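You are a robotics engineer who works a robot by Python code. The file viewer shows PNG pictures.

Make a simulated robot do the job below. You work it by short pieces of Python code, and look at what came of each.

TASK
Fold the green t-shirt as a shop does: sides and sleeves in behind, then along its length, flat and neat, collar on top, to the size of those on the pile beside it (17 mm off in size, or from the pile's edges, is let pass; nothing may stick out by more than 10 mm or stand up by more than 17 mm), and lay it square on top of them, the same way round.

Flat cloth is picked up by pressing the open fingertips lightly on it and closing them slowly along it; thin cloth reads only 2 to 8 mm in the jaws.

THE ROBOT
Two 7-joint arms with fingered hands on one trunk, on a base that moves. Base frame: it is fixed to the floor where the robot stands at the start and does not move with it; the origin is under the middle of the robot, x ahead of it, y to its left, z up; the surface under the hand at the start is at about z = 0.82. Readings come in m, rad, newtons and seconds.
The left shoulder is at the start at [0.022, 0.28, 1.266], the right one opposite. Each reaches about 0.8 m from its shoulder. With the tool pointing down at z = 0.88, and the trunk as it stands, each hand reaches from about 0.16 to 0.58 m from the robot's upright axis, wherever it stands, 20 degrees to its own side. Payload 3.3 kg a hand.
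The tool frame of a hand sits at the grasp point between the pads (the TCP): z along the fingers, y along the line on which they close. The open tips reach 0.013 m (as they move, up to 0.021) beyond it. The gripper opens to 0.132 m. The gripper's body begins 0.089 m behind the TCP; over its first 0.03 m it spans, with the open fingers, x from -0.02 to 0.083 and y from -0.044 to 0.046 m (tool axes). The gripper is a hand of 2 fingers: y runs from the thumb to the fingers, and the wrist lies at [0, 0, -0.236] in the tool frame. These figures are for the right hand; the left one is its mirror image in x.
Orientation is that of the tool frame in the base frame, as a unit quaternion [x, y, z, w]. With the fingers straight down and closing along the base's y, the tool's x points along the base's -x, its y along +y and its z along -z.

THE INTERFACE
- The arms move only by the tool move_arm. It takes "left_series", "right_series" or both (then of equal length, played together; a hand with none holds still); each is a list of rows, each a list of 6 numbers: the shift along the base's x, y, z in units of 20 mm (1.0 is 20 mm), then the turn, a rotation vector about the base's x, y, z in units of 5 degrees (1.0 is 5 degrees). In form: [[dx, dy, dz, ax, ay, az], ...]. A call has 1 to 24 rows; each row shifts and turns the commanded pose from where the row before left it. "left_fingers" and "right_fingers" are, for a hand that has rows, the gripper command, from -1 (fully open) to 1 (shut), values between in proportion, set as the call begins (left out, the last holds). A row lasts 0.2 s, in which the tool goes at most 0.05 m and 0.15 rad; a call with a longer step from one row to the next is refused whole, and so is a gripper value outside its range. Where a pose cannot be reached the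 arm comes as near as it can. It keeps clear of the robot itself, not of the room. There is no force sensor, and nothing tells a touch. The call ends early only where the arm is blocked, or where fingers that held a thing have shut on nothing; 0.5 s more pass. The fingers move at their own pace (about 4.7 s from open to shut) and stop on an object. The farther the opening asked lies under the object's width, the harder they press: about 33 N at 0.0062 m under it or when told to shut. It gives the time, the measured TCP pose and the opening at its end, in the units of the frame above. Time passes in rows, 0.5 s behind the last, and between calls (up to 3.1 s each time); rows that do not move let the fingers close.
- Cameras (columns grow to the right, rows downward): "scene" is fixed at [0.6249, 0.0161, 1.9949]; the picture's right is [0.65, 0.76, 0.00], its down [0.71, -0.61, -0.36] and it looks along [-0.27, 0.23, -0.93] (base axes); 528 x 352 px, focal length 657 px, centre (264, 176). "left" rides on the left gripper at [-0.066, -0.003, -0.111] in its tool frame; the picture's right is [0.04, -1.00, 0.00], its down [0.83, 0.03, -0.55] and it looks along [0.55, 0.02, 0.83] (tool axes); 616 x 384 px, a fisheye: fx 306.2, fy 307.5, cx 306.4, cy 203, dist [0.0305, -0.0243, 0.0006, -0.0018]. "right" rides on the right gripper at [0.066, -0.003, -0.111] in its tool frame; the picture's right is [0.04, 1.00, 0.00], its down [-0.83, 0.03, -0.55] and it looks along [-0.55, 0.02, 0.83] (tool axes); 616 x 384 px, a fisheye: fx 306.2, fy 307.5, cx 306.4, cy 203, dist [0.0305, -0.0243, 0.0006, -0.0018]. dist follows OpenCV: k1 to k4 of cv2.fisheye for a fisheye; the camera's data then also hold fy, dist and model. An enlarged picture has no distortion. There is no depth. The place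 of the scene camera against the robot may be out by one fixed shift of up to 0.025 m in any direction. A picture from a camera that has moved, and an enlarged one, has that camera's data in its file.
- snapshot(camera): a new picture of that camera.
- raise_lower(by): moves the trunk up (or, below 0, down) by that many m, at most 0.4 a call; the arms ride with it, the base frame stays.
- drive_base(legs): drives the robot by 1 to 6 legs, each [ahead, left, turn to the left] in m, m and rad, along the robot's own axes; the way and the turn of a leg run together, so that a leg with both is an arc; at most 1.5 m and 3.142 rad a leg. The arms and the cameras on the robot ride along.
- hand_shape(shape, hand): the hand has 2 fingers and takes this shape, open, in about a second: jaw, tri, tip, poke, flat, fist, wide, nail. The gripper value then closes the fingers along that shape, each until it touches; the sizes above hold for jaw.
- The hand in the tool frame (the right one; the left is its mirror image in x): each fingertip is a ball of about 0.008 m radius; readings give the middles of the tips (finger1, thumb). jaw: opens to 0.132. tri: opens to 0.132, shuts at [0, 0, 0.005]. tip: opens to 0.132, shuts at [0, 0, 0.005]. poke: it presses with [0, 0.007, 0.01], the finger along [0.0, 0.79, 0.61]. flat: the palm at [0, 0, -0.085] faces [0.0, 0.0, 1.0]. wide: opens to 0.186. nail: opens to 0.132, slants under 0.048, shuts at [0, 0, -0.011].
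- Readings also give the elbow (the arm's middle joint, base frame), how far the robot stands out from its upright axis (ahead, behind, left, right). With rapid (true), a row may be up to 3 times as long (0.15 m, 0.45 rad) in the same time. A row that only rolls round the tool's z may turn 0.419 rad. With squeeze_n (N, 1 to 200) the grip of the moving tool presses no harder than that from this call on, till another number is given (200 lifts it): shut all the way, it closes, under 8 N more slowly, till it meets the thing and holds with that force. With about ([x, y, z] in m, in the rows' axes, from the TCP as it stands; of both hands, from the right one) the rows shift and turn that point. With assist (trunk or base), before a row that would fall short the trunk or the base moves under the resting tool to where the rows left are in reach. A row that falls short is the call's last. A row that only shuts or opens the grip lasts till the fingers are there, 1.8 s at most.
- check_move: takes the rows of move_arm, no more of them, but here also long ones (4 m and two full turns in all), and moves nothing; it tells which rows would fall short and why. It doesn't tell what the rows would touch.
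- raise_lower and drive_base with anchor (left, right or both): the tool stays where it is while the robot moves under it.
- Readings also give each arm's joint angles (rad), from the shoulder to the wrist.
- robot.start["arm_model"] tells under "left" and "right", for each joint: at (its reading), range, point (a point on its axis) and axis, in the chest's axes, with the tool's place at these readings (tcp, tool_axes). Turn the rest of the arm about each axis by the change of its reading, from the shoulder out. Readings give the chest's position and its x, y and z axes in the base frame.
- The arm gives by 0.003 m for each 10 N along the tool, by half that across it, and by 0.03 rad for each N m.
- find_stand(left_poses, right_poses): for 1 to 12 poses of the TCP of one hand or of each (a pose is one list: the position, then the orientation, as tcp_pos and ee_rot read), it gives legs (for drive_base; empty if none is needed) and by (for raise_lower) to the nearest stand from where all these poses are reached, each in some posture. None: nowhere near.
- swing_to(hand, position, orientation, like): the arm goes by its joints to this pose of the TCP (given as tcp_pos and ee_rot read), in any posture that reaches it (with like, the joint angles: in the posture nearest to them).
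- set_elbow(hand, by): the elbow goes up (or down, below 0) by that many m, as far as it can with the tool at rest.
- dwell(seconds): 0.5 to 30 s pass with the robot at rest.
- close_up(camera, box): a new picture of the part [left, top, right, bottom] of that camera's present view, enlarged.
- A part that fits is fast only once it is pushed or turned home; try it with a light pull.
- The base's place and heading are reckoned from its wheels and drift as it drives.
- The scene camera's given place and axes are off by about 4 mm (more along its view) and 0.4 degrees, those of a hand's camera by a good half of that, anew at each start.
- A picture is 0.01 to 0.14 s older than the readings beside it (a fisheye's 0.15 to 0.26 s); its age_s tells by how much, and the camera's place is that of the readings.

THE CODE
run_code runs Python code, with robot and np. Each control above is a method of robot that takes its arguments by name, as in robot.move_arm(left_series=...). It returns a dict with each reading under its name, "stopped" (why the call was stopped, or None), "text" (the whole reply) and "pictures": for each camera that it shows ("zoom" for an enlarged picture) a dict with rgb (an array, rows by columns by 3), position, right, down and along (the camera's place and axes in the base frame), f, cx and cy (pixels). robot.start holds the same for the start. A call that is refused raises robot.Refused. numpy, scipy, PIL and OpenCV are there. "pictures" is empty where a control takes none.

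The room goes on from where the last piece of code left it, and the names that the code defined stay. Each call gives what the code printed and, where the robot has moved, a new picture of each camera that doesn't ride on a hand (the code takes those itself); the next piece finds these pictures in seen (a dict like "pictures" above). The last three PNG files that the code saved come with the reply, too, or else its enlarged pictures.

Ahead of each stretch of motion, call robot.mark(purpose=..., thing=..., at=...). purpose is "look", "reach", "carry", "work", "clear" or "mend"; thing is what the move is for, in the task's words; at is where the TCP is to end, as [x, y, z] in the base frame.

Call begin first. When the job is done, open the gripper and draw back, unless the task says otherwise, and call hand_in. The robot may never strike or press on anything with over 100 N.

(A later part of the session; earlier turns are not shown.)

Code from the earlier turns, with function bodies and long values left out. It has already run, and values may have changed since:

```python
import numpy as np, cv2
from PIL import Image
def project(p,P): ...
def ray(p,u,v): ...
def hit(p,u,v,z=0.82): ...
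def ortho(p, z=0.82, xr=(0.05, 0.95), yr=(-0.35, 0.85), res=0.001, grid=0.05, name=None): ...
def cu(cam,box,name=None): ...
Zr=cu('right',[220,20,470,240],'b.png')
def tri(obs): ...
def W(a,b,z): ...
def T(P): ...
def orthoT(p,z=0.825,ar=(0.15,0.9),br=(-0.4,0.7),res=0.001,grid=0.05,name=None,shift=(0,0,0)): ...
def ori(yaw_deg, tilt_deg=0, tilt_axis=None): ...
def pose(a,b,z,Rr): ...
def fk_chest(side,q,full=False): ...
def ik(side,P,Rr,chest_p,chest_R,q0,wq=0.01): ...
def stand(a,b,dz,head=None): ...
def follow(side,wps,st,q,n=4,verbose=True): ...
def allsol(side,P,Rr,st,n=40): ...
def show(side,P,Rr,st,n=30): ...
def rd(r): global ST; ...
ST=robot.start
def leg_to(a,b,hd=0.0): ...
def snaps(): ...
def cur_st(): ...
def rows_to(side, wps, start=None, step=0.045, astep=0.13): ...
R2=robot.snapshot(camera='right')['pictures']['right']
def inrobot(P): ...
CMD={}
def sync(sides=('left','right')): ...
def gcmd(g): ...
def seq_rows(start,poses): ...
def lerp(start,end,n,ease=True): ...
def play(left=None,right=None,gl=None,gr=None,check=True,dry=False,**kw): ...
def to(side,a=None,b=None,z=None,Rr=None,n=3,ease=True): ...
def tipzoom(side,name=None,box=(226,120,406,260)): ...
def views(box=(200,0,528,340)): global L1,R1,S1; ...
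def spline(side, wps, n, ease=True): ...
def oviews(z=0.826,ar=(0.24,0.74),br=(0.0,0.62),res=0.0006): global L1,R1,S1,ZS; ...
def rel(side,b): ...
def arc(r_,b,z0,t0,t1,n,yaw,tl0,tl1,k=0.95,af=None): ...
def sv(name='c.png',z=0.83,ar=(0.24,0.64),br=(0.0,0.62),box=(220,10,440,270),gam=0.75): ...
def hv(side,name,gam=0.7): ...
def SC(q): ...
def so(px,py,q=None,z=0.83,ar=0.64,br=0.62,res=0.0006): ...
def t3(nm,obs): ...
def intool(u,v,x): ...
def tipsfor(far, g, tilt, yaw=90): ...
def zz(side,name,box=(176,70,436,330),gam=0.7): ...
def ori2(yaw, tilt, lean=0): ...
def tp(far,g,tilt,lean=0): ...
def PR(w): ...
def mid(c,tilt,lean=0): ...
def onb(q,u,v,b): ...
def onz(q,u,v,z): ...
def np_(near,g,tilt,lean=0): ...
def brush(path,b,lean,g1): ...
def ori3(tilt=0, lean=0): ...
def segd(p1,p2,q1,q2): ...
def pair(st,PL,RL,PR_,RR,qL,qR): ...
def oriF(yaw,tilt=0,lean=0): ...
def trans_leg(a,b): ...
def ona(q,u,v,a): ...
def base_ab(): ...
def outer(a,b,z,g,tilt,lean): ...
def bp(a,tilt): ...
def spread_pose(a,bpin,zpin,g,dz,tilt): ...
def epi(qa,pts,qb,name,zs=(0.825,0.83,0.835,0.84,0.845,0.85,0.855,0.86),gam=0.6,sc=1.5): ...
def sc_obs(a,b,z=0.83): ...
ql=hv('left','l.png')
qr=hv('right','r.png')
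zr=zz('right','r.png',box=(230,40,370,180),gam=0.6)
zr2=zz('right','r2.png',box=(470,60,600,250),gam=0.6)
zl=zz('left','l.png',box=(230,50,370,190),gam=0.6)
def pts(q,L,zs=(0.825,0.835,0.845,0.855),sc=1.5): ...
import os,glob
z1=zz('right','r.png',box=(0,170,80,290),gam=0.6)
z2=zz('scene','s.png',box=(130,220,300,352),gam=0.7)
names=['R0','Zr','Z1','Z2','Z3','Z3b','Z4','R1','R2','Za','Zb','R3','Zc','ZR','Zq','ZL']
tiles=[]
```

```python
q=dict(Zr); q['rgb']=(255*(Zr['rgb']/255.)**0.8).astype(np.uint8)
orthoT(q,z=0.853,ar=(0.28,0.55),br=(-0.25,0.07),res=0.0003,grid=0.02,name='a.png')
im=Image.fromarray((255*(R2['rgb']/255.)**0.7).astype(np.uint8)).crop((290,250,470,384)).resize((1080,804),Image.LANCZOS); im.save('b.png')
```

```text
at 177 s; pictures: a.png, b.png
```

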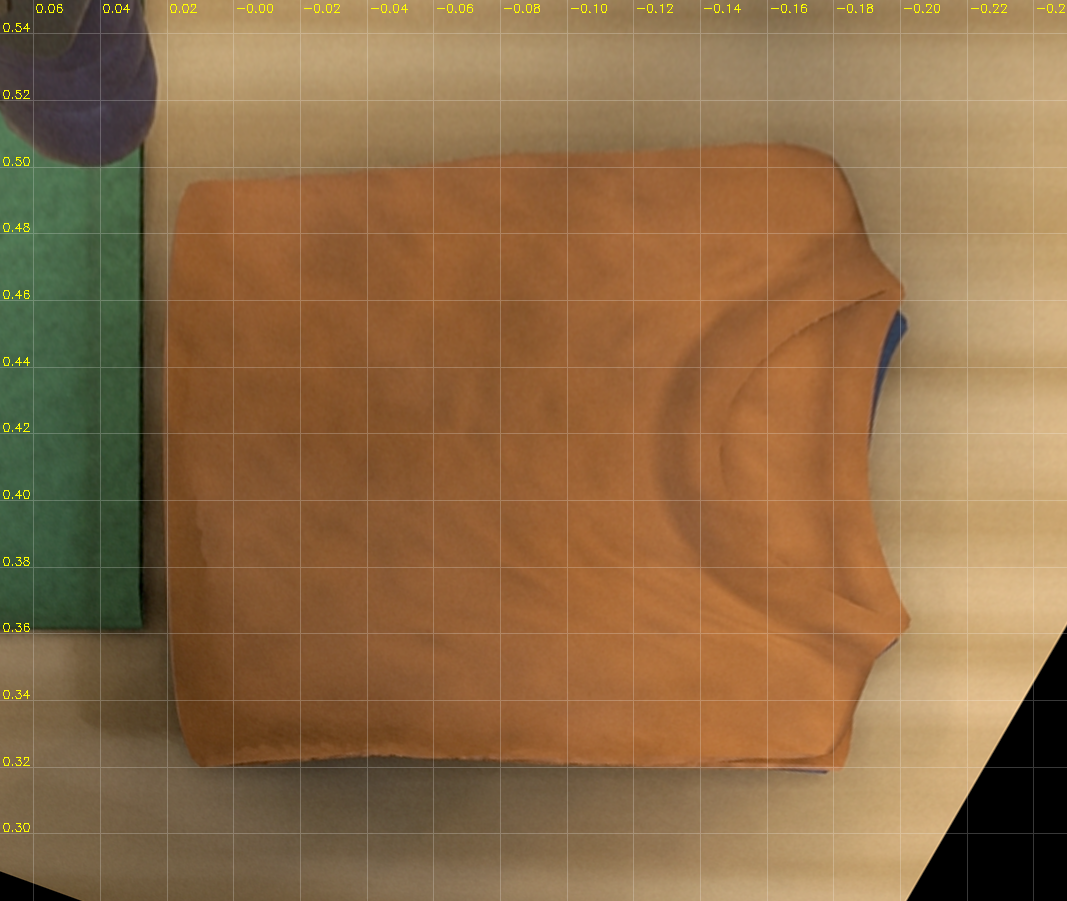

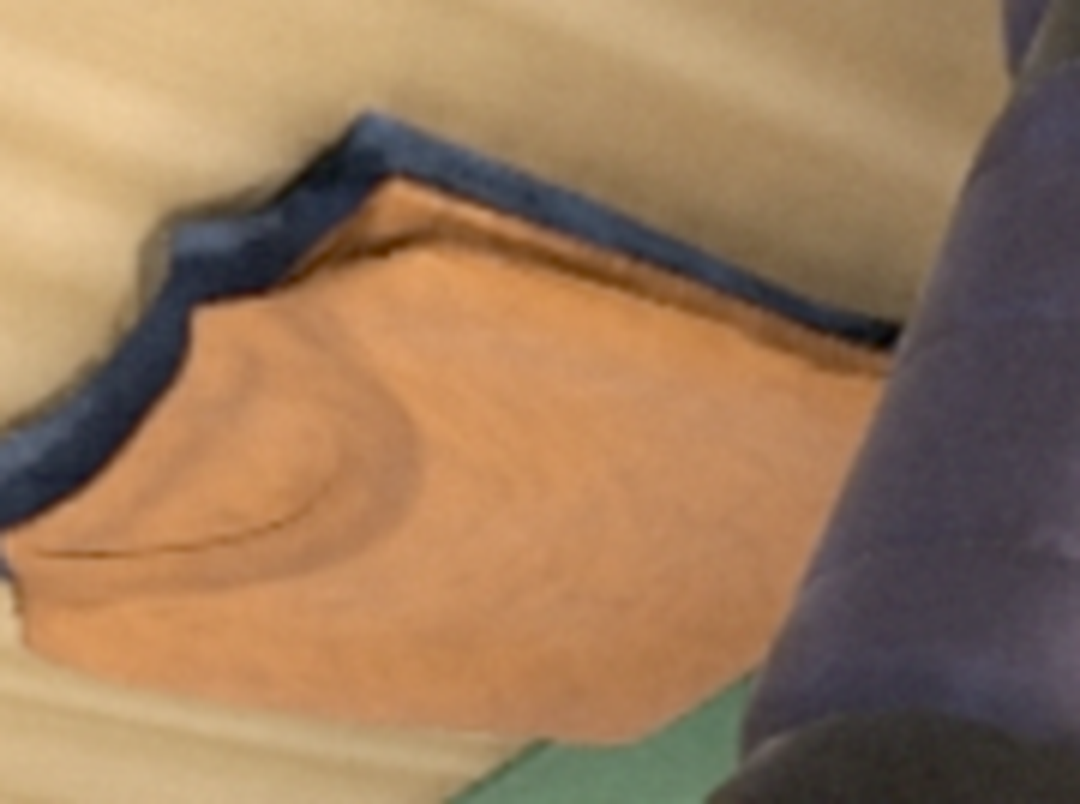

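```python
RL2=oriF(3.5,-5); RR2=oriF(3.5,-15)
print(T(RL2.apply([0,1,0])))
robot.mark(purpose='reach',thing='green t-shirt (both ends of the length fold)',at=W(0.466,0.352,0.840).tolist())
pl=spline('left',[(0.4655,0.352,0.868,RL2),(0.466,0.352,0.8398,RL2)],7)
pr=spline('right',[(0.3195,0.3385,0.868,RR2),(0.320,0.3385,0.8402,RR2)],7)
r=play(left=pl,right=pr,gr=0.026)
if r:
    ql=hv('left','l.png'); qr=hv('right','r.png')
```

```text
[-0.06081623  0.9981348  -0.00532073]
left abz [0.4658 0.3537 0.8414] gap 0.0331 z-> [ 0.09  0.01 -1.  ] y-> [-0.06  1.    0.  ] q [ 1.66 -0.12 -2.22  0.84 -1.13  0.39 -1.09] elbow [0.43 0.55 1.21]
right abz [0.3193 0.3384 0.8416] gap 0.0262 z-> [ 0.26  0.   -0.97] y-> [-0.05  1.   -0.01] q [ 1.64 -0.07 -1.98  1.37 -0.94 -0.01  0.46] elbow [0.06 0.29 1.21]
base [0.0637 0.6748] head -54.21 chest [0.071 0.67  1.21 ] t 178.9
  left meas-cmd [-0.0002  0.0017  0.0016] tips [[0.4642, 0.3763, 0.8364], [0.4678, 0.3302, 0.8378]] tool [[0.0006, 0.0226, 0.005], [-0.0003, -0.0236, 0.0036]]
  right meas-cmd [-0.0007 -0.0001  0.0014] tips [[0.3198, 0.3593, 0.8369], [0.3215, 0.3164, 0.8378]] tool [[-0.0004, 0.0209, 0.0047], [0.0001, -0.0221, 0.0042]]
at 179 s; pictures: scene, l.png, r.png
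```

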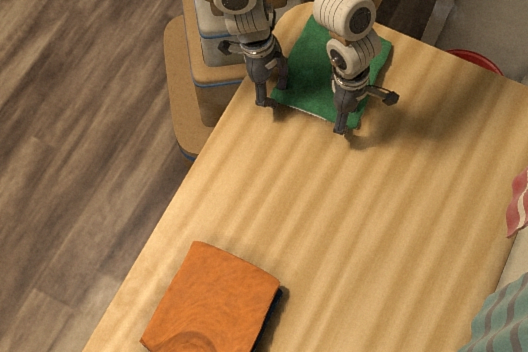

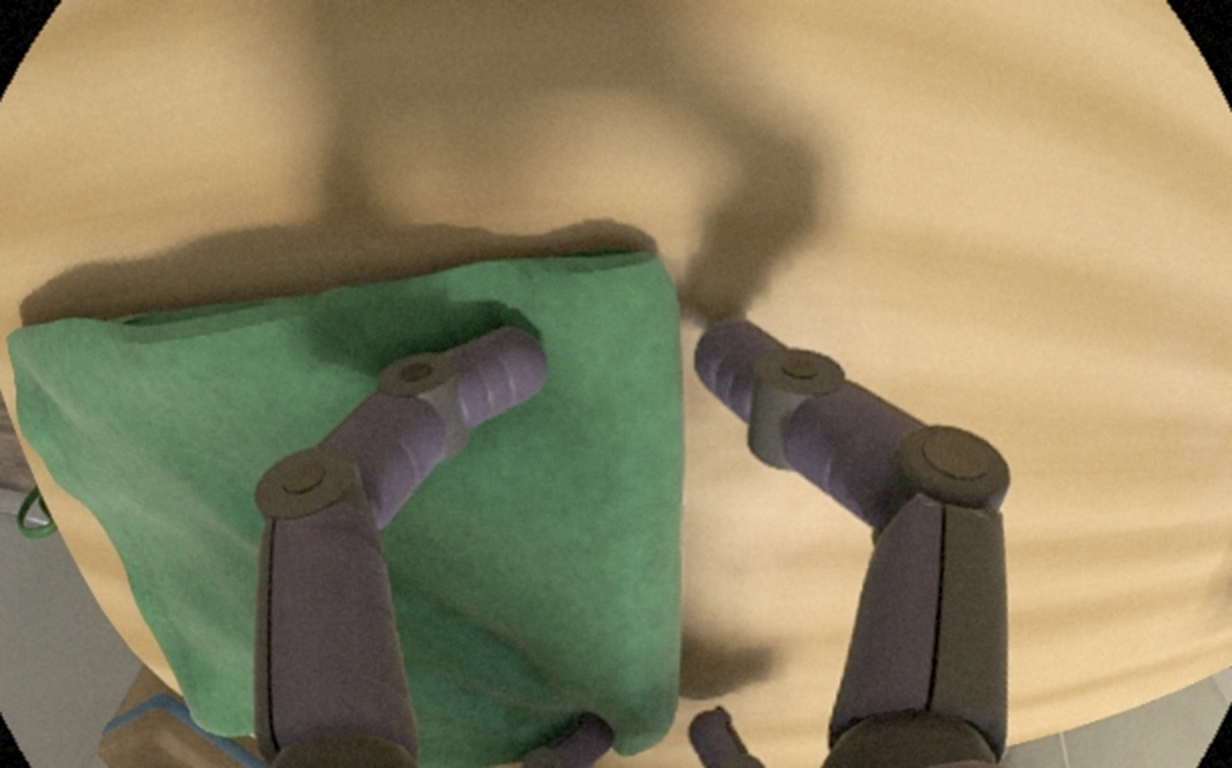

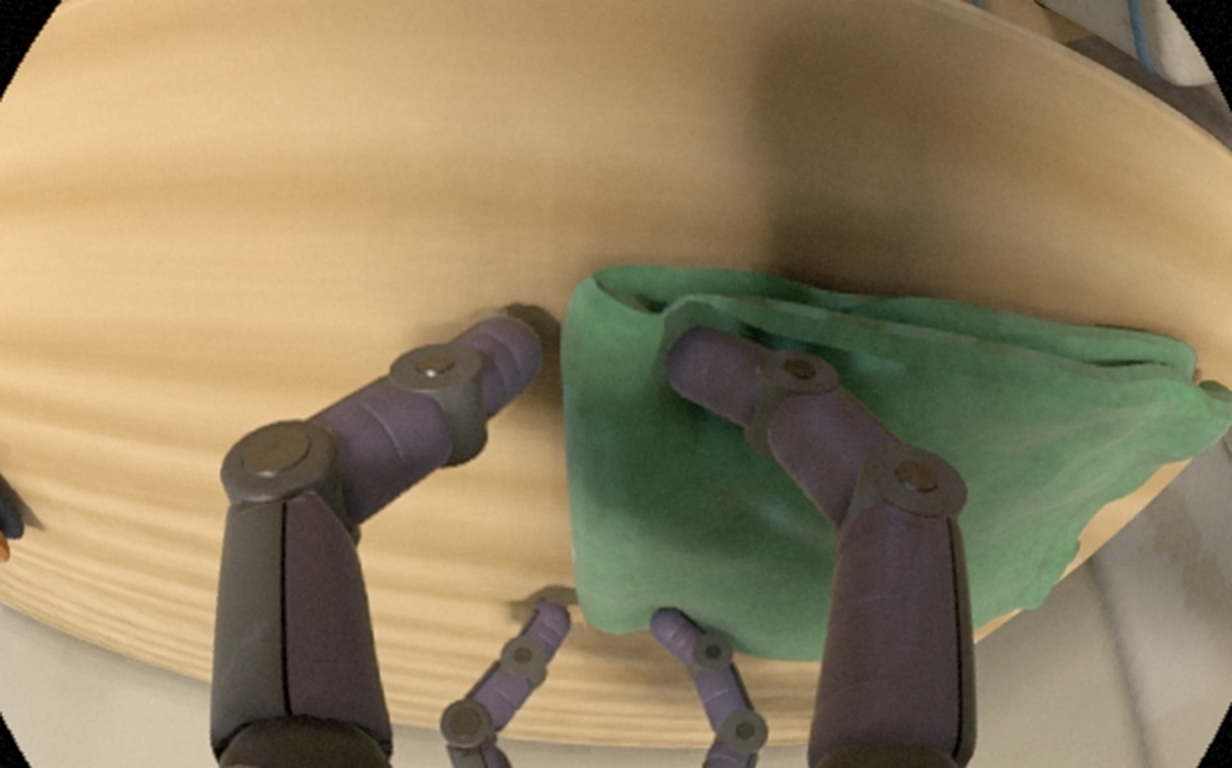

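```python
zr=zz('right','r.png',box=(240,110,380,220),gam=0.6)
zl=zz('left','l.png',box=(250,320,380,384),gam=0.6)
zr2=zz('right','r2.png',box=(250,275,370,345),gam=0.6)
def about_inner(side,Rn,dz=0):
    P,R0=CMD[side]; tip=np.array(ST[side+'_fingertips'][0]); C=P+R0.apply(tip)
    return (C-Rn.apply(tip)+np.array([0,0,dz]),Rn)
for ln in (4,6,8):
    pl=lerp(CMD['left'],about_inner('left',oriF(3.5,-5,ln)),2); pr=lerp(CMD['right'],about_inner('right',oriF(3.5,-15,ln)),2)
    play(left=pl,right=pr,dry=True)
```

```text
every row is in reach
left fingertips at the last pose, as now bent (base frame): [[0.287, 0.525, 0.835], [0.308, 0.482, 0.833]]
right fingertips at the last pose, as now bent (base frame): [[0.16, 0.454, 0.835], [0.178, 0.415, 0.833]]
every row is in reach
left fingertips at the last pose, as now bent (base frame): [[0.287, 0.524, 0.835], [0.308, 0.482, 0.831]]
right fingertips at the last pose, as now bent (base frame): [[0.16, 0.454, 0.835], [0.178, 0.415, 0.831]]
left hand would fall short: row 2 (row 2: the arm can't take that pose from this posture; short by 0.002 m and 0.07 rad; another posture of the arm reaches the last pose; with assist the robot looks for a place from which the rows are in reach)
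left fingertips at the last pose, as now bent (base frame): [[0.287, 0.525, 0.835], [0.308, 0.482, 0.83]]
right fingertips at the last pose, as now bent (base frame): [[0.16, 0.454, 0.835], [0.178, 0.415, 0.83]]
at 179 s; pictures: scene, r.png, l.png, r2.png
```

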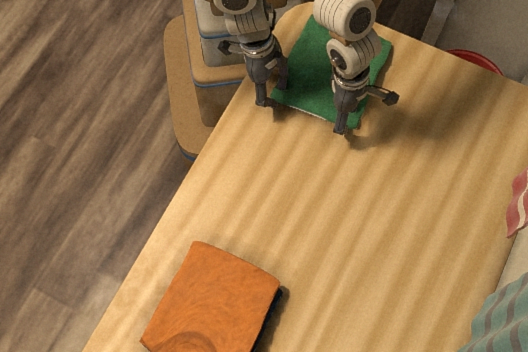

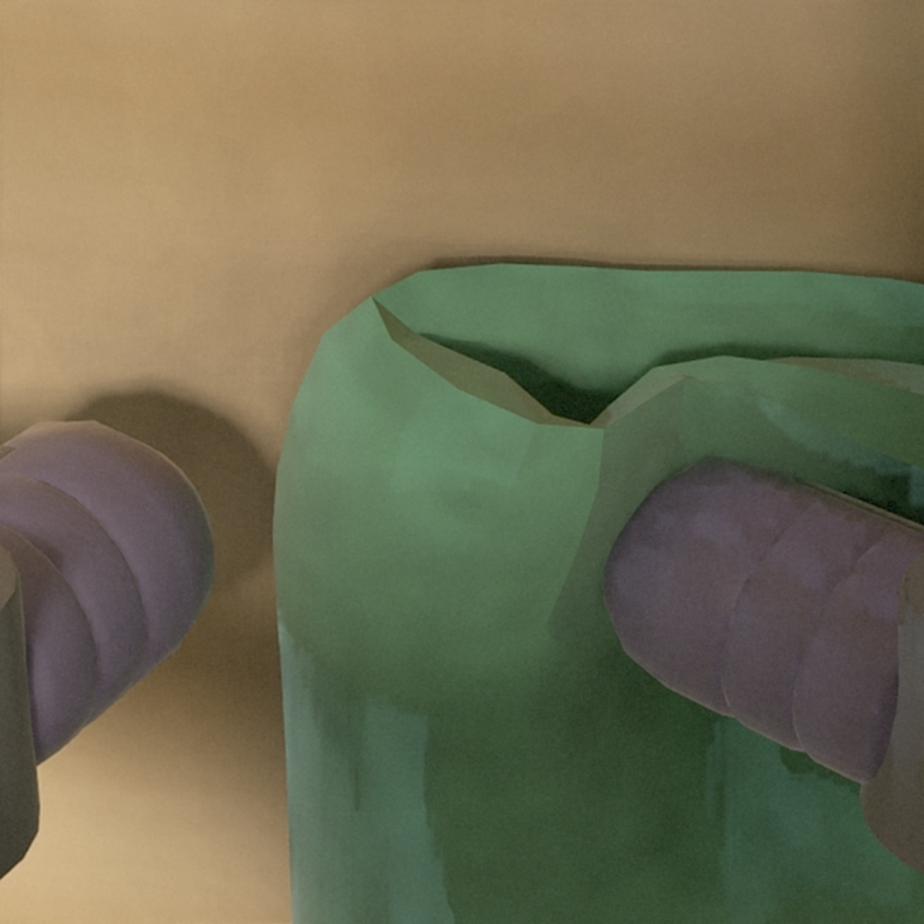

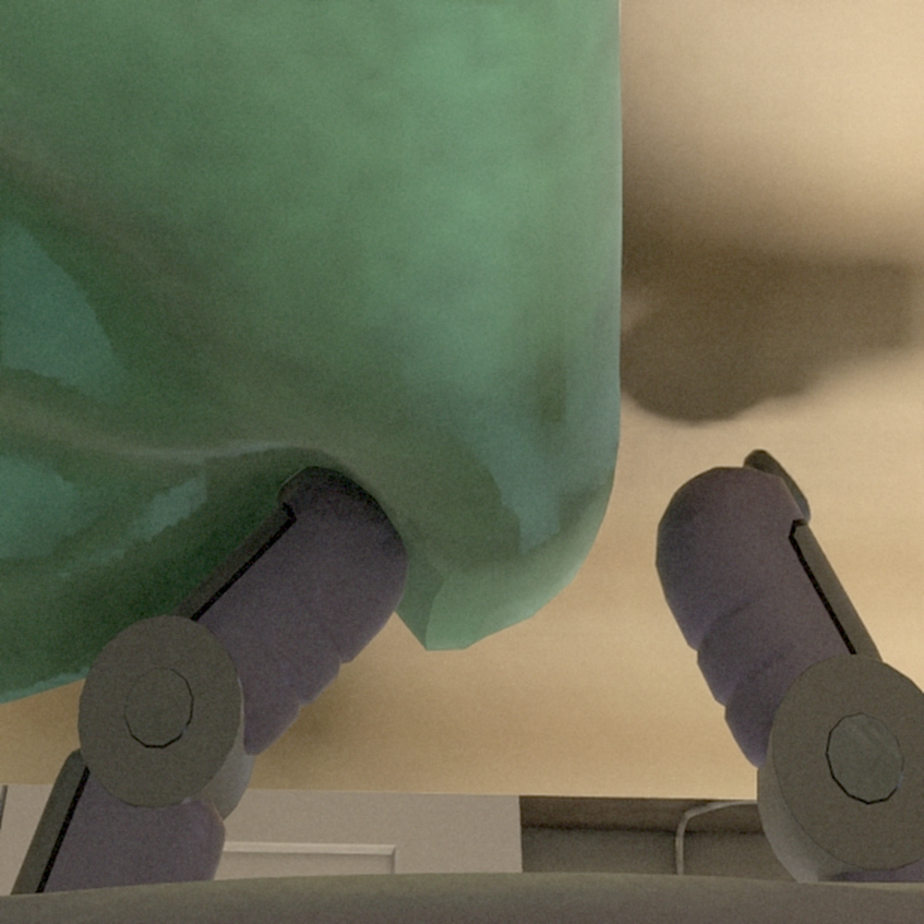

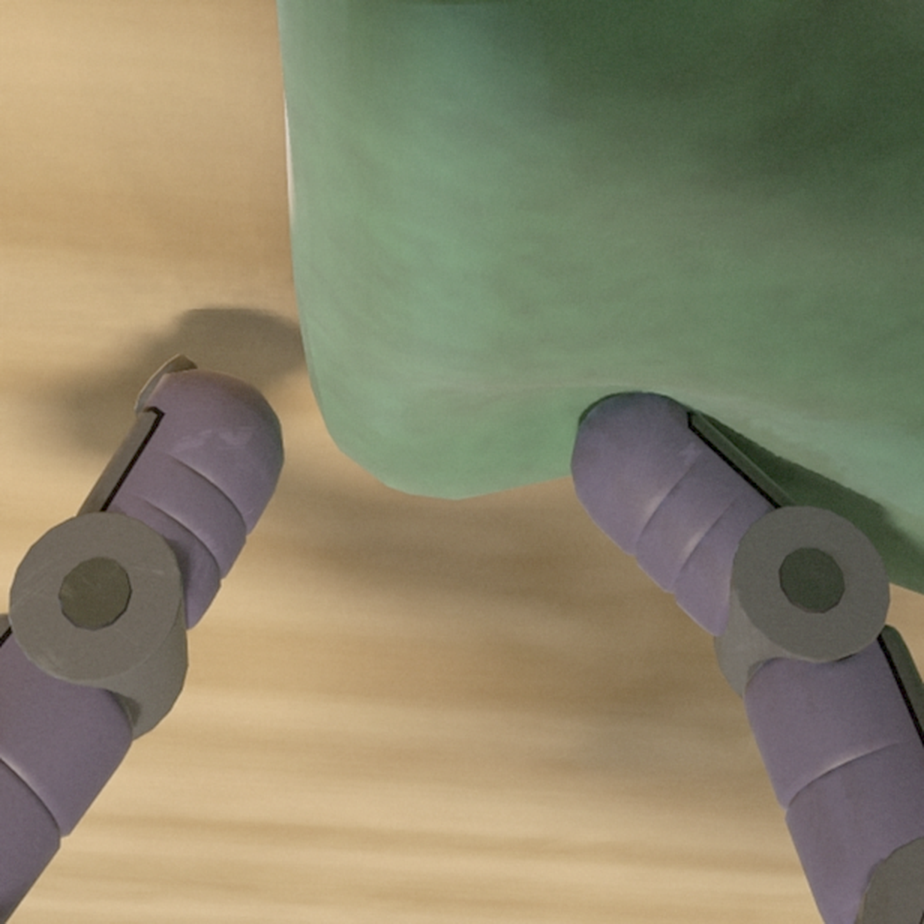

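```python
robot.mark(purpose='work',thing='green t-shirt (pinch both ends of the fold)',at=CMD['left'][0].tolist())
pl=lerp(CMD['left'],about_inner('left',oriF(3.5,-5,5.5),0.0008),2); pr=lerp(CMD['right'],about_inner('right',oriF(3.5,-15,3),0.0008),2)
r=play(left=pl,right=pr)
if r:
    up=lambda s,d:[(CMD[s][0]+np.array([0,0,d*min(1,(k+1)/4)]),CMD[s][1]) for k in range(7)]
    r=play(left=up('left',0.0015),right=up('right',0.0008),gl=0.0,gr=0.0)
    zr=zz('right','r.png',box=(240,110,380,220),gam=0.6)
    zl=zz('left','l.png',box=(250,320,380,384),gam=0.6)
    zr2=zz('right','r2.png',box=(250,275,370,345),gam=0.6)
```

```text
left abz [0.4641 0.3533 0.84  ] gap 0.031 z-> [ 0.08  0.09 -0.99] y-> [-0.06  0.99  0.09] q [ 1.63 -0.3  -2.55  0.61 -1.04  0.74 -1.06] elbow [0.38 0.54 1.2 ]
right abz [0.3194 0.3379 0.841 ] gap 0.0247 z-> [ 0.26  0.05 -0.96] y-> [-0.06  1.    0.04] q [ 1.63 -0.05 -1.97  1.33 -0.93  0.05  0.43] elbow [0.05 0.28 1.21]
base [0.0637 0.6747] head -54.21 chest [0.071 0.669 1.21 ] t 180.2
  left meas-cmd [-0.0019  0.0017  0.0016] tips [[0.4632, 0.376, 0.8367], [0.4662, 0.3302, 0.8344]] tool [[-0.0001, 0.0223, 0.0053], [-0.0003, -0.0236, 0.0036]]
  right meas-cmd [-0.0006 -0.0004  0.0011] tips [[0.3198, 0.359, 0.8374], [0.3216, 0.316, 0.836]] tool [[-0.0004, 0.0209, 0.0047], [0.0001, -0.0221, 0.0042]]
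left abz [0.464  0.3534 0.8408] gap 0.0067 z-> [ 0.08  0.09 -0.99] y-> [-0.06  0.99  0.09] q [ 1.63 -0.3  -2.54  0.62 -1.05  0.74 -1.06] elbow [0.39 0.54 1.2 ]
right abz [0.3194 0.3382 0.8413] gap 0.0007 z-> [ 0.26  0.05 -0.96] y-> [-0.06  1.    0.04] q [ 1.63 -0.05 -1.97  1.34 -0.93  0.05  0.43] elbow [0.05 0.28 1.21]
base [0.0637 0.6748] head -54.21 chest [0.071 0.669 1.211] t 183.4
  left meas-cmd [-0.002   0.0018  0.0009] tips [[0.4639, 0.3663, 0.8389], [0.4647, 0.3503, 0.838]] tool [[-0.0005, 0.0127, 0.0031], [-0.0003, -0.0033, 0.0026]]
  right meas-cmd [-0.0006 -0.0001  0.0006] tips [[0.3201, 0.3519, 0.8368], [0.3209, 0.3348, 0.8361]] tool [[-0.0001, 0.0135, 0.0053], [0.0001, -0.0037, 0.0052]]
at 183 s; pictures: scene, r.png, l.png, r2.png
```

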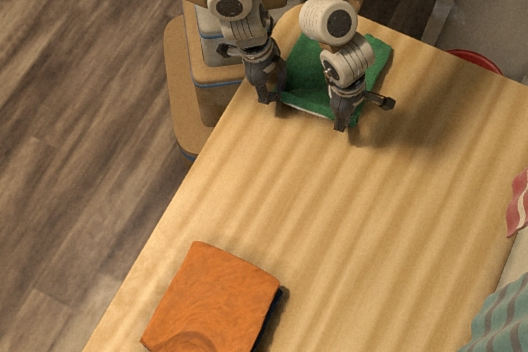

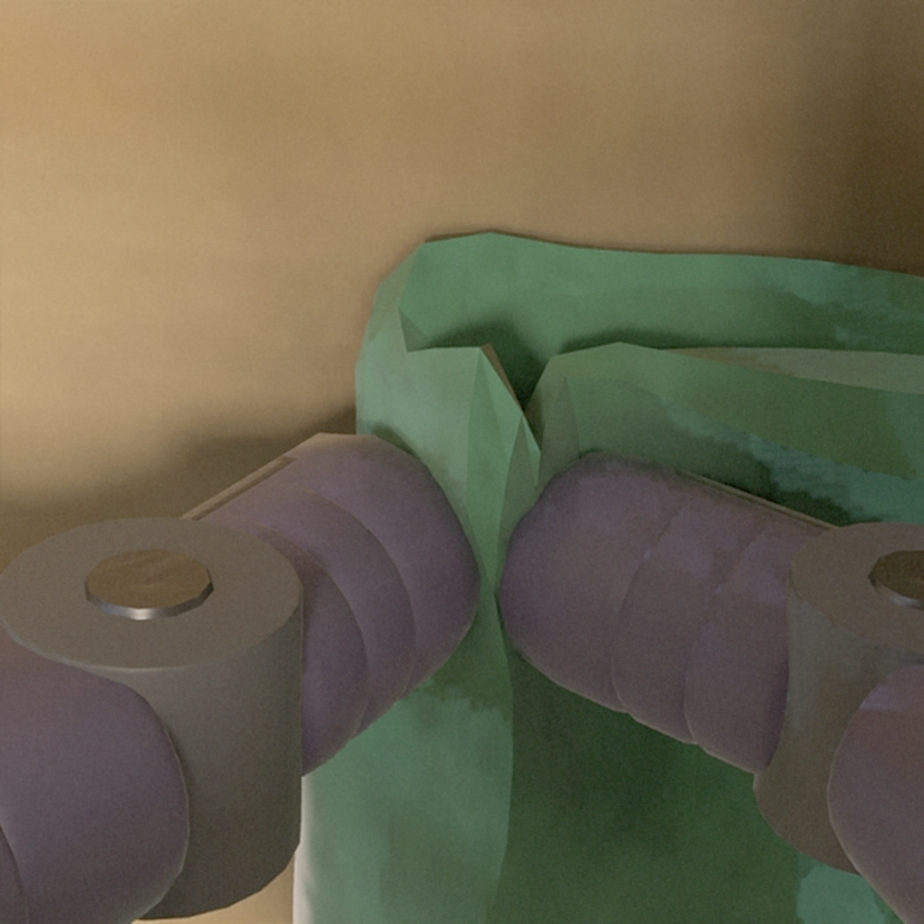

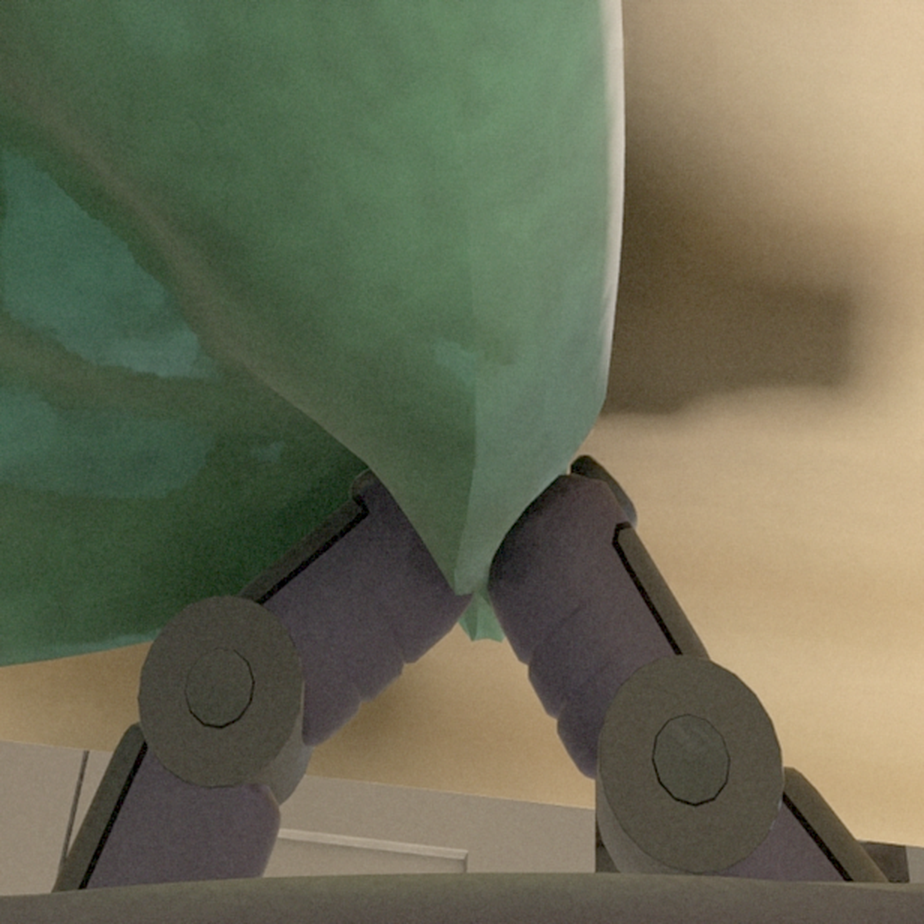

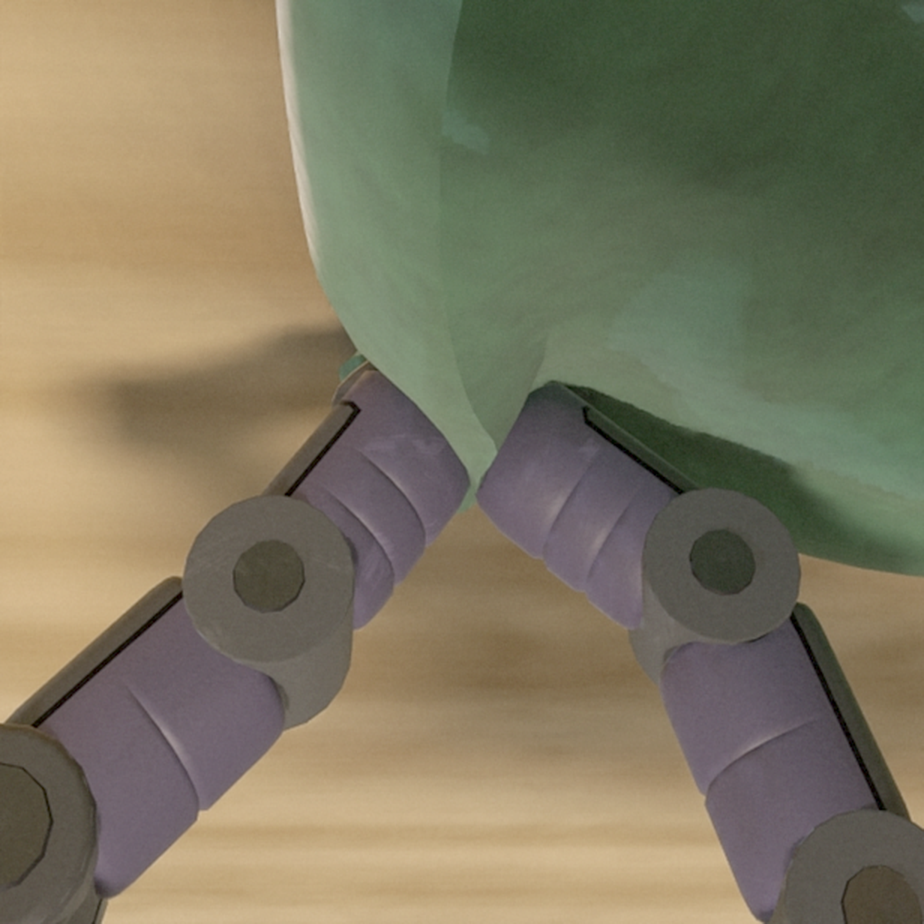

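```python
sync()
print(T(CMD['left'][0]),T(CMD['right'][0]))
def two(wps,n,tl=-5,tr=-15,half=0.0735,ease=True):
    # wps: (a_mid,b,z,yaw,lean)
    L=[];R=[]
    for w in wps:
        am,b,z,yw,ln=w[:5]; sk=np.radians(w[5] if len(w)>5 else yw)
        L.append((am+half*np.cos(sk),b+half*np.sin(sk),z,oriF(yw,tl,ln))); R.append((am-half*np.cos(sk),b-half*np.sin(sk),z,oriF(yw,tr,ln)))
    return spline('left',L,n,ease),spline('right',R,n,ease)
for wps in ([(0.392,0.352,0.88,3.5,0,5.5),(0.392,0.375,0.98,2,-5,3),(0.392,0.39,1.10,0,-10,0)],
            [(0.392,0.352,0.88,3.5,0,5.5),(0.392,0.365,0.98,2,-8,3),(0.392,0.37,1.10,0,-15,0)]):
    pl,pr=two(wps,14); play(left=pl,right=pr,dry=True)
```

```text
[0.46398836 0.35336503 0.8408    ] [0.31941698 0.33818847 0.8413    ]
every row is in reach
left fingertips at the last pose, as now bent (base frame): [[0.278, 0.55, 1.094], [0.284, 0.536, 1.097]]
right fingertips at the last pose, as now bent (base frame): [[0.144, 0.493, 1.092], [0.15, 0.478, 1.095]]
every row is in reach
left fingertips at the last pose, as now bent (base frame): [[0.286, 0.531, 1.093], [0.291, 0.517, 1.097]]
right fingertips at the last pose, as now bent (base frame): [[0.151, 0.474, 1.091], [0.158, 0.459, 1.096]]
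at 183 s; pictures: scene
```

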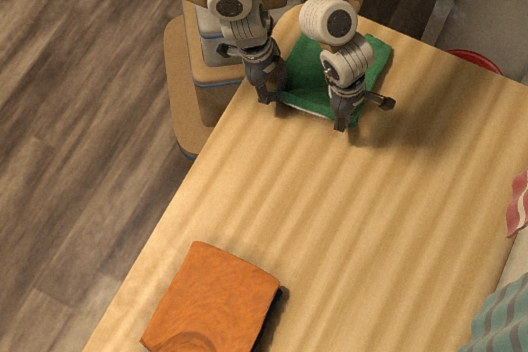

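```python
robot.mark(purpose='carry',thing='green t-shirt (lift it by the fold)',at=W(0.466,0.39,1.10).tolist())
pl,pr=two([(0.392,0.347,0.856,3.5,2,5.9),(0.392,0.356,0.90,3.2,0,5.2)],6,half=0.073)
r=play(left=pl,right=pr)
ql=hv('left','l.png'); qr=hv('right','r.png'); qs=sv('c.png',z=0.83,ar=(0.24,0.56),br=(0.25,0.62))
```

```text
left abz [0.465  0.364  0.8993] gap 0.0065 z-> [ 0.09  0.   -1.  ] y-> [-0.05  1.   -0.  ] q [ 1.83 -0.04 -2.17  1.08 -1.18  0.4  -1.  ] elbow [0.45 0.57 1.26]
right abz [0.3193 0.349  0.8995] gap 0.0005 z-> [ 0.26 -0.   -0.97] y-> [-0.06  1.   -0.02] q [ 1.76 -0.05 -1.88  1.47 -1.05  0.04  0.55] elbow [0.05 0.29 1.25]
base [0.0637 0.6748] head -54.21 chest [0.072 0.669 1.21 ] t 185.1
  left meas-cmd [ 0.0003  0.0014 -0.0007] tips [[0.4647, 0.3759, 0.896], [0.4657, 0.3607, 0.8968]] tool [[-0.0001, 0.0119, 0.0033], [-0.0003, -0.0033, 0.0026]]
  right meas-cmd [ 0.     -0.0003 -0.0005] tips [[0.32, 0.3625, 0.8942], [0.3208, 0.3453, 0.8945]] tool [[-0.0001, 0.0135, 0.0053], [0.0001, -0.0037, 0.0052]]
at 185 s; pictures: scene, l.png, r.png, c.png
```

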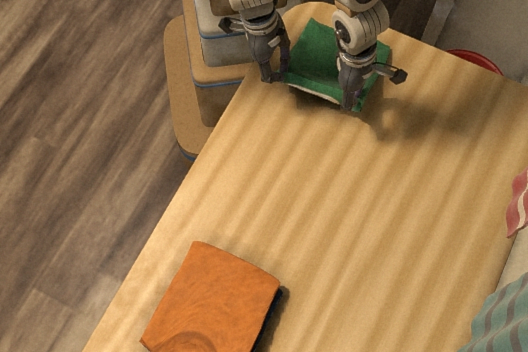

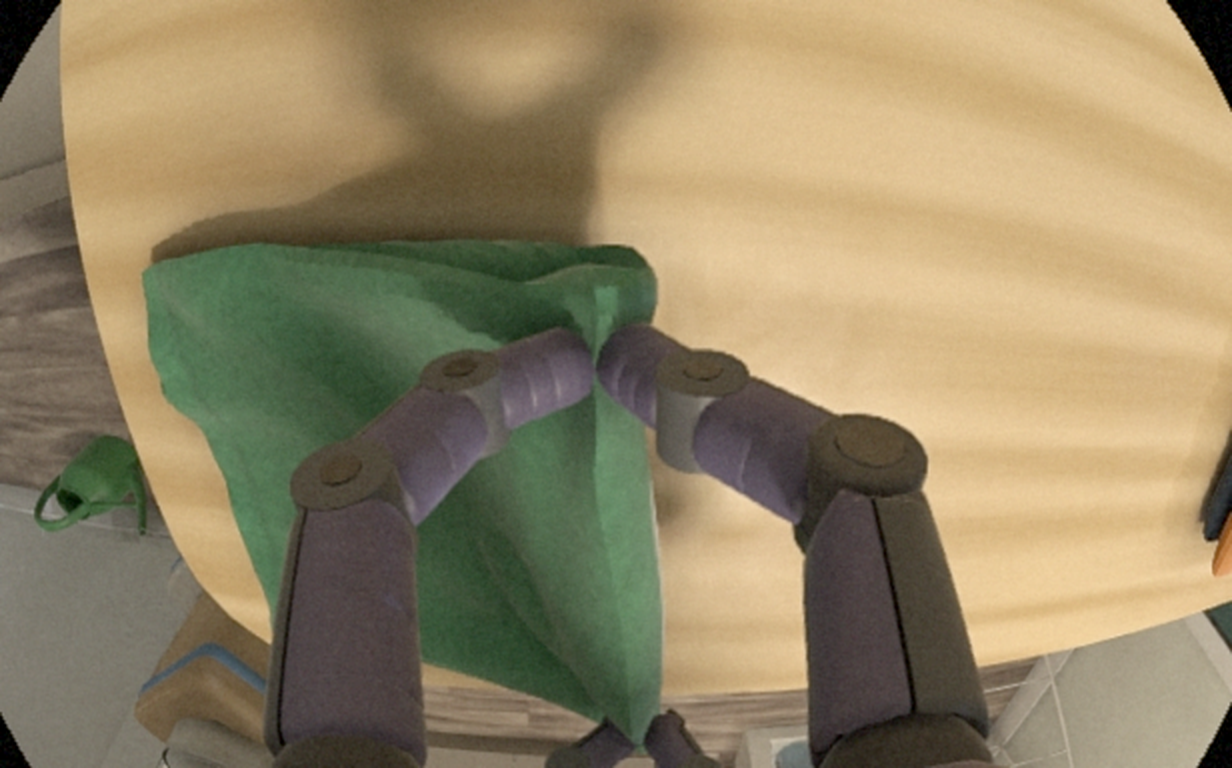

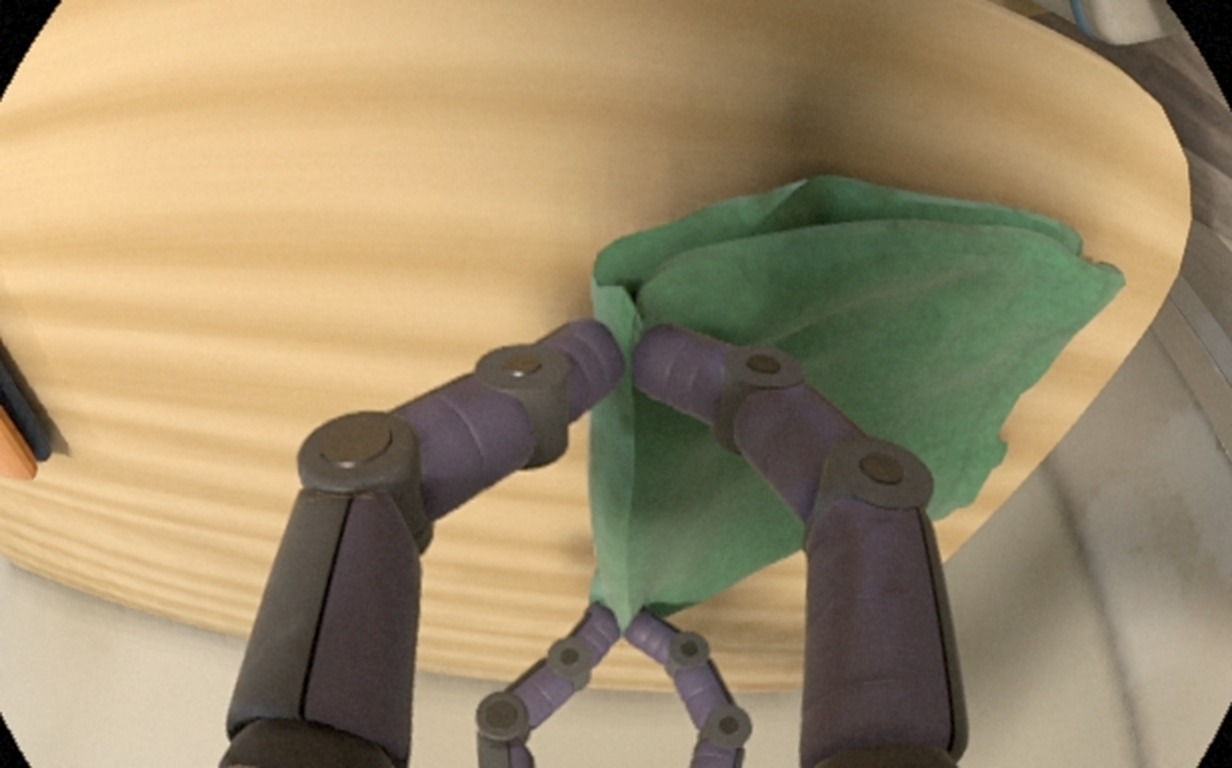

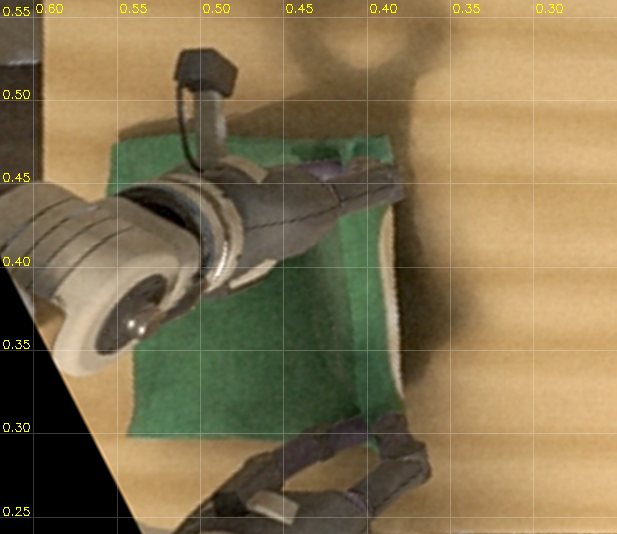

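```python
pl,pr=two([(0.392,0.378,0.98,2,-3,3.2),(0.393,0.395,1.05,1,-8,1.2),(0.395,0.398,1.105,0,-12,0)],14,half=0.073)
r=play(left=pl,right=pr)
ql=hv('left','l.png'); qr=hv('right','r.png'); z2=zz('scene','s.png',box=(240,0,420,140),gam=0.7)
```

```text
left abz [0.469  0.4014 1.104 ] gap 0.0065 z-> [ 0.09 -0.21 -0.97] y-> [ 0.    0.98 -0.21] q [ 2.35  0.27 -2.02  1.57 -1.23  0.52 -0.9 ] elbow [0.48 0.68 1.4 ]
right abz [0.3225 0.3983 1.1033] gap 0.0005 z-> [ 0.26 -0.2  -0.94] y-> [ 0.    0.98 -0.21] q [ 2.38 -0.23 -1.75  1.49 -1.22  0.45  0.82] elbow [0.04 0.39 1.4 ]
base [0.0637 0.6748] head -54.21 chest [0.071 0.671 1.21 ] t 188.5
  left meas-cmd [ 0.001   0.0034 -0.001 ] tips [[0.4694, 0.4123, 1.0983], [0.4695, 0.3976, 1.1022]] tool [[-0.0001, 0.0119, 0.0033], [-0.0003, -0.0033, 0.0026]]
  right meas-cmd [ 0.0005  0.0003 -0.0017] tips [[0.3239, 0.4105, 1.0955], [0.3237, 0.3936, 1.0991]] tool [[-0.0001, 0.0135, 0.0053], [0.0001, -0.0037, 0.0052]]
at 189 s; pictures: scene, l.png, r.png, s.png
```

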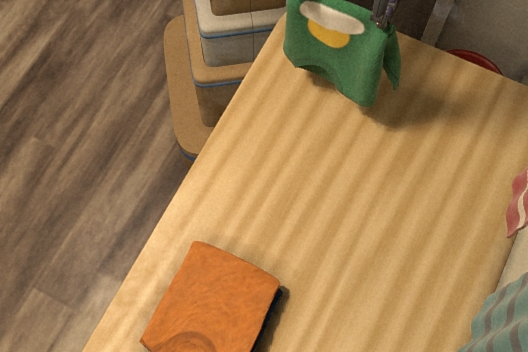

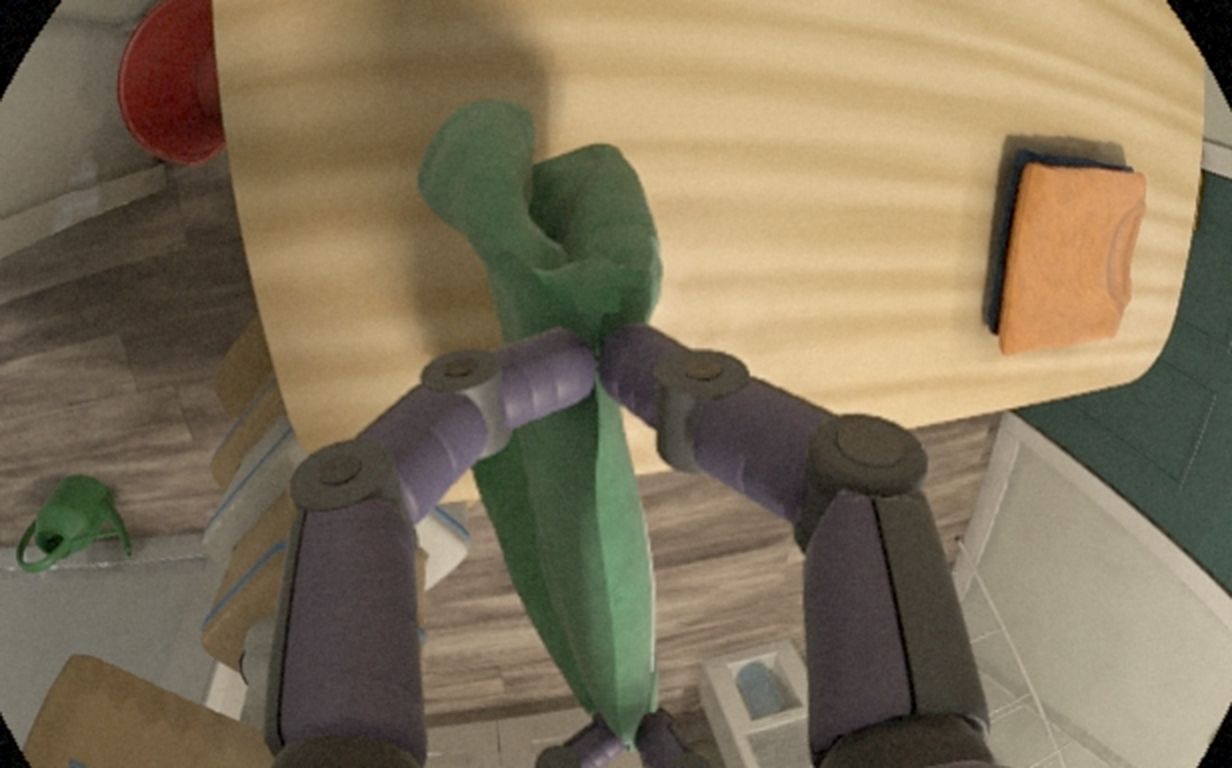

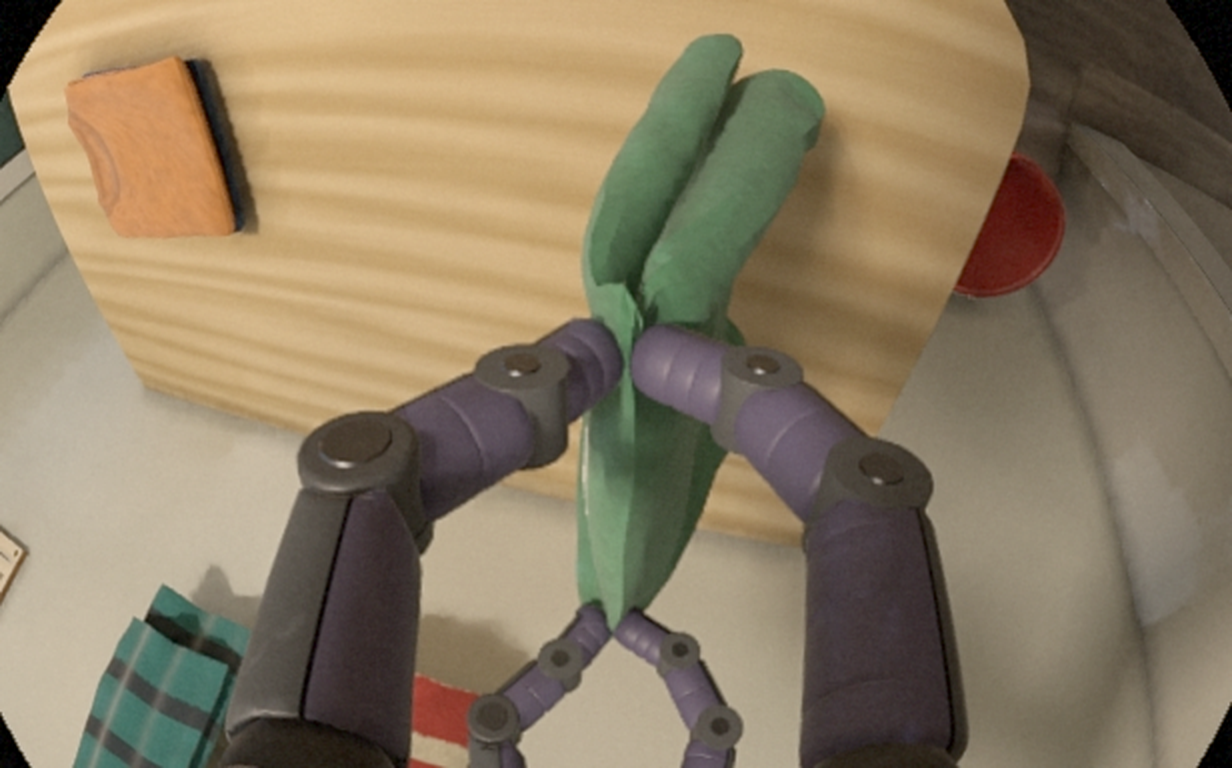

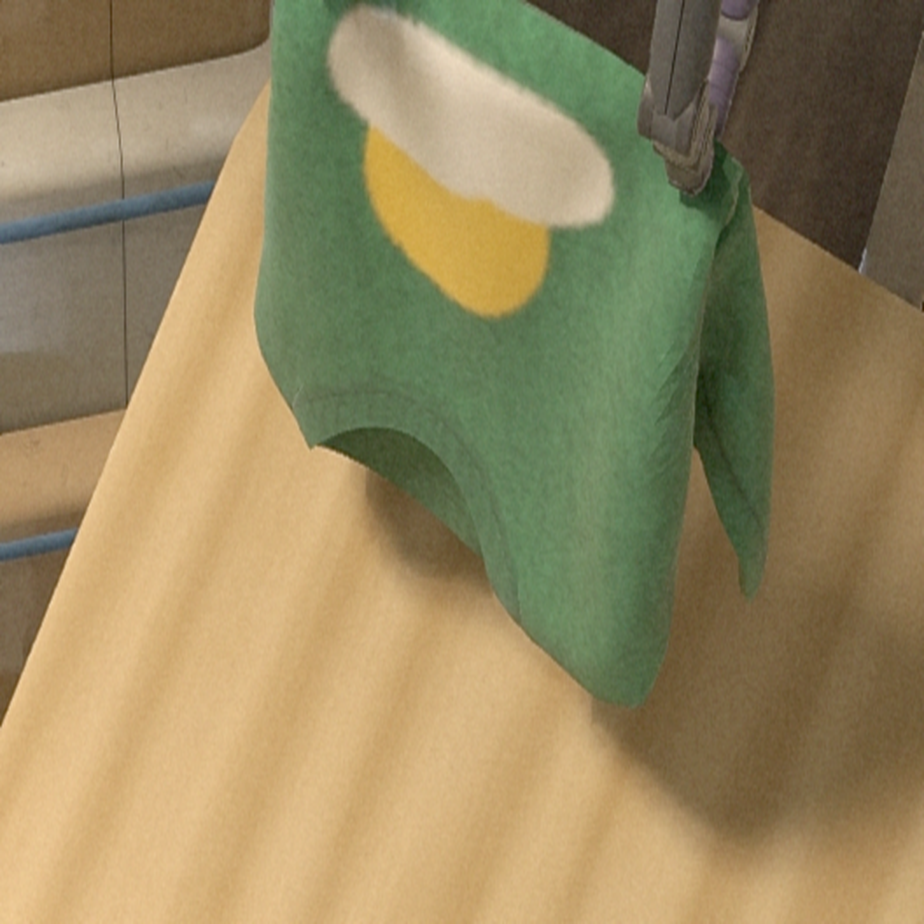

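```python
zr=zz('right','r.png',box=(270,0,440,170),gam=0.6)
zl=zz('left','l.png',box=(195,30,355,190),gam=0.6)
z2=cu('scene',[270,0,420,115]); Image.fromarray((255*(z2['rgb']/255.)**0.6).astype(np.uint8)).resize((1320,880),Image.LANCZOS).save('s.png')
print(T(zl['position']),T(zr['position']),z2['rgb'].shape)
```

```text
[0.52450109 0.42290394 1.2196    ] [0.22929956 0.4154635  1.1921    ] (352, 528, 3)
at 189 s; pictures: r.png, l.png, s.png
```

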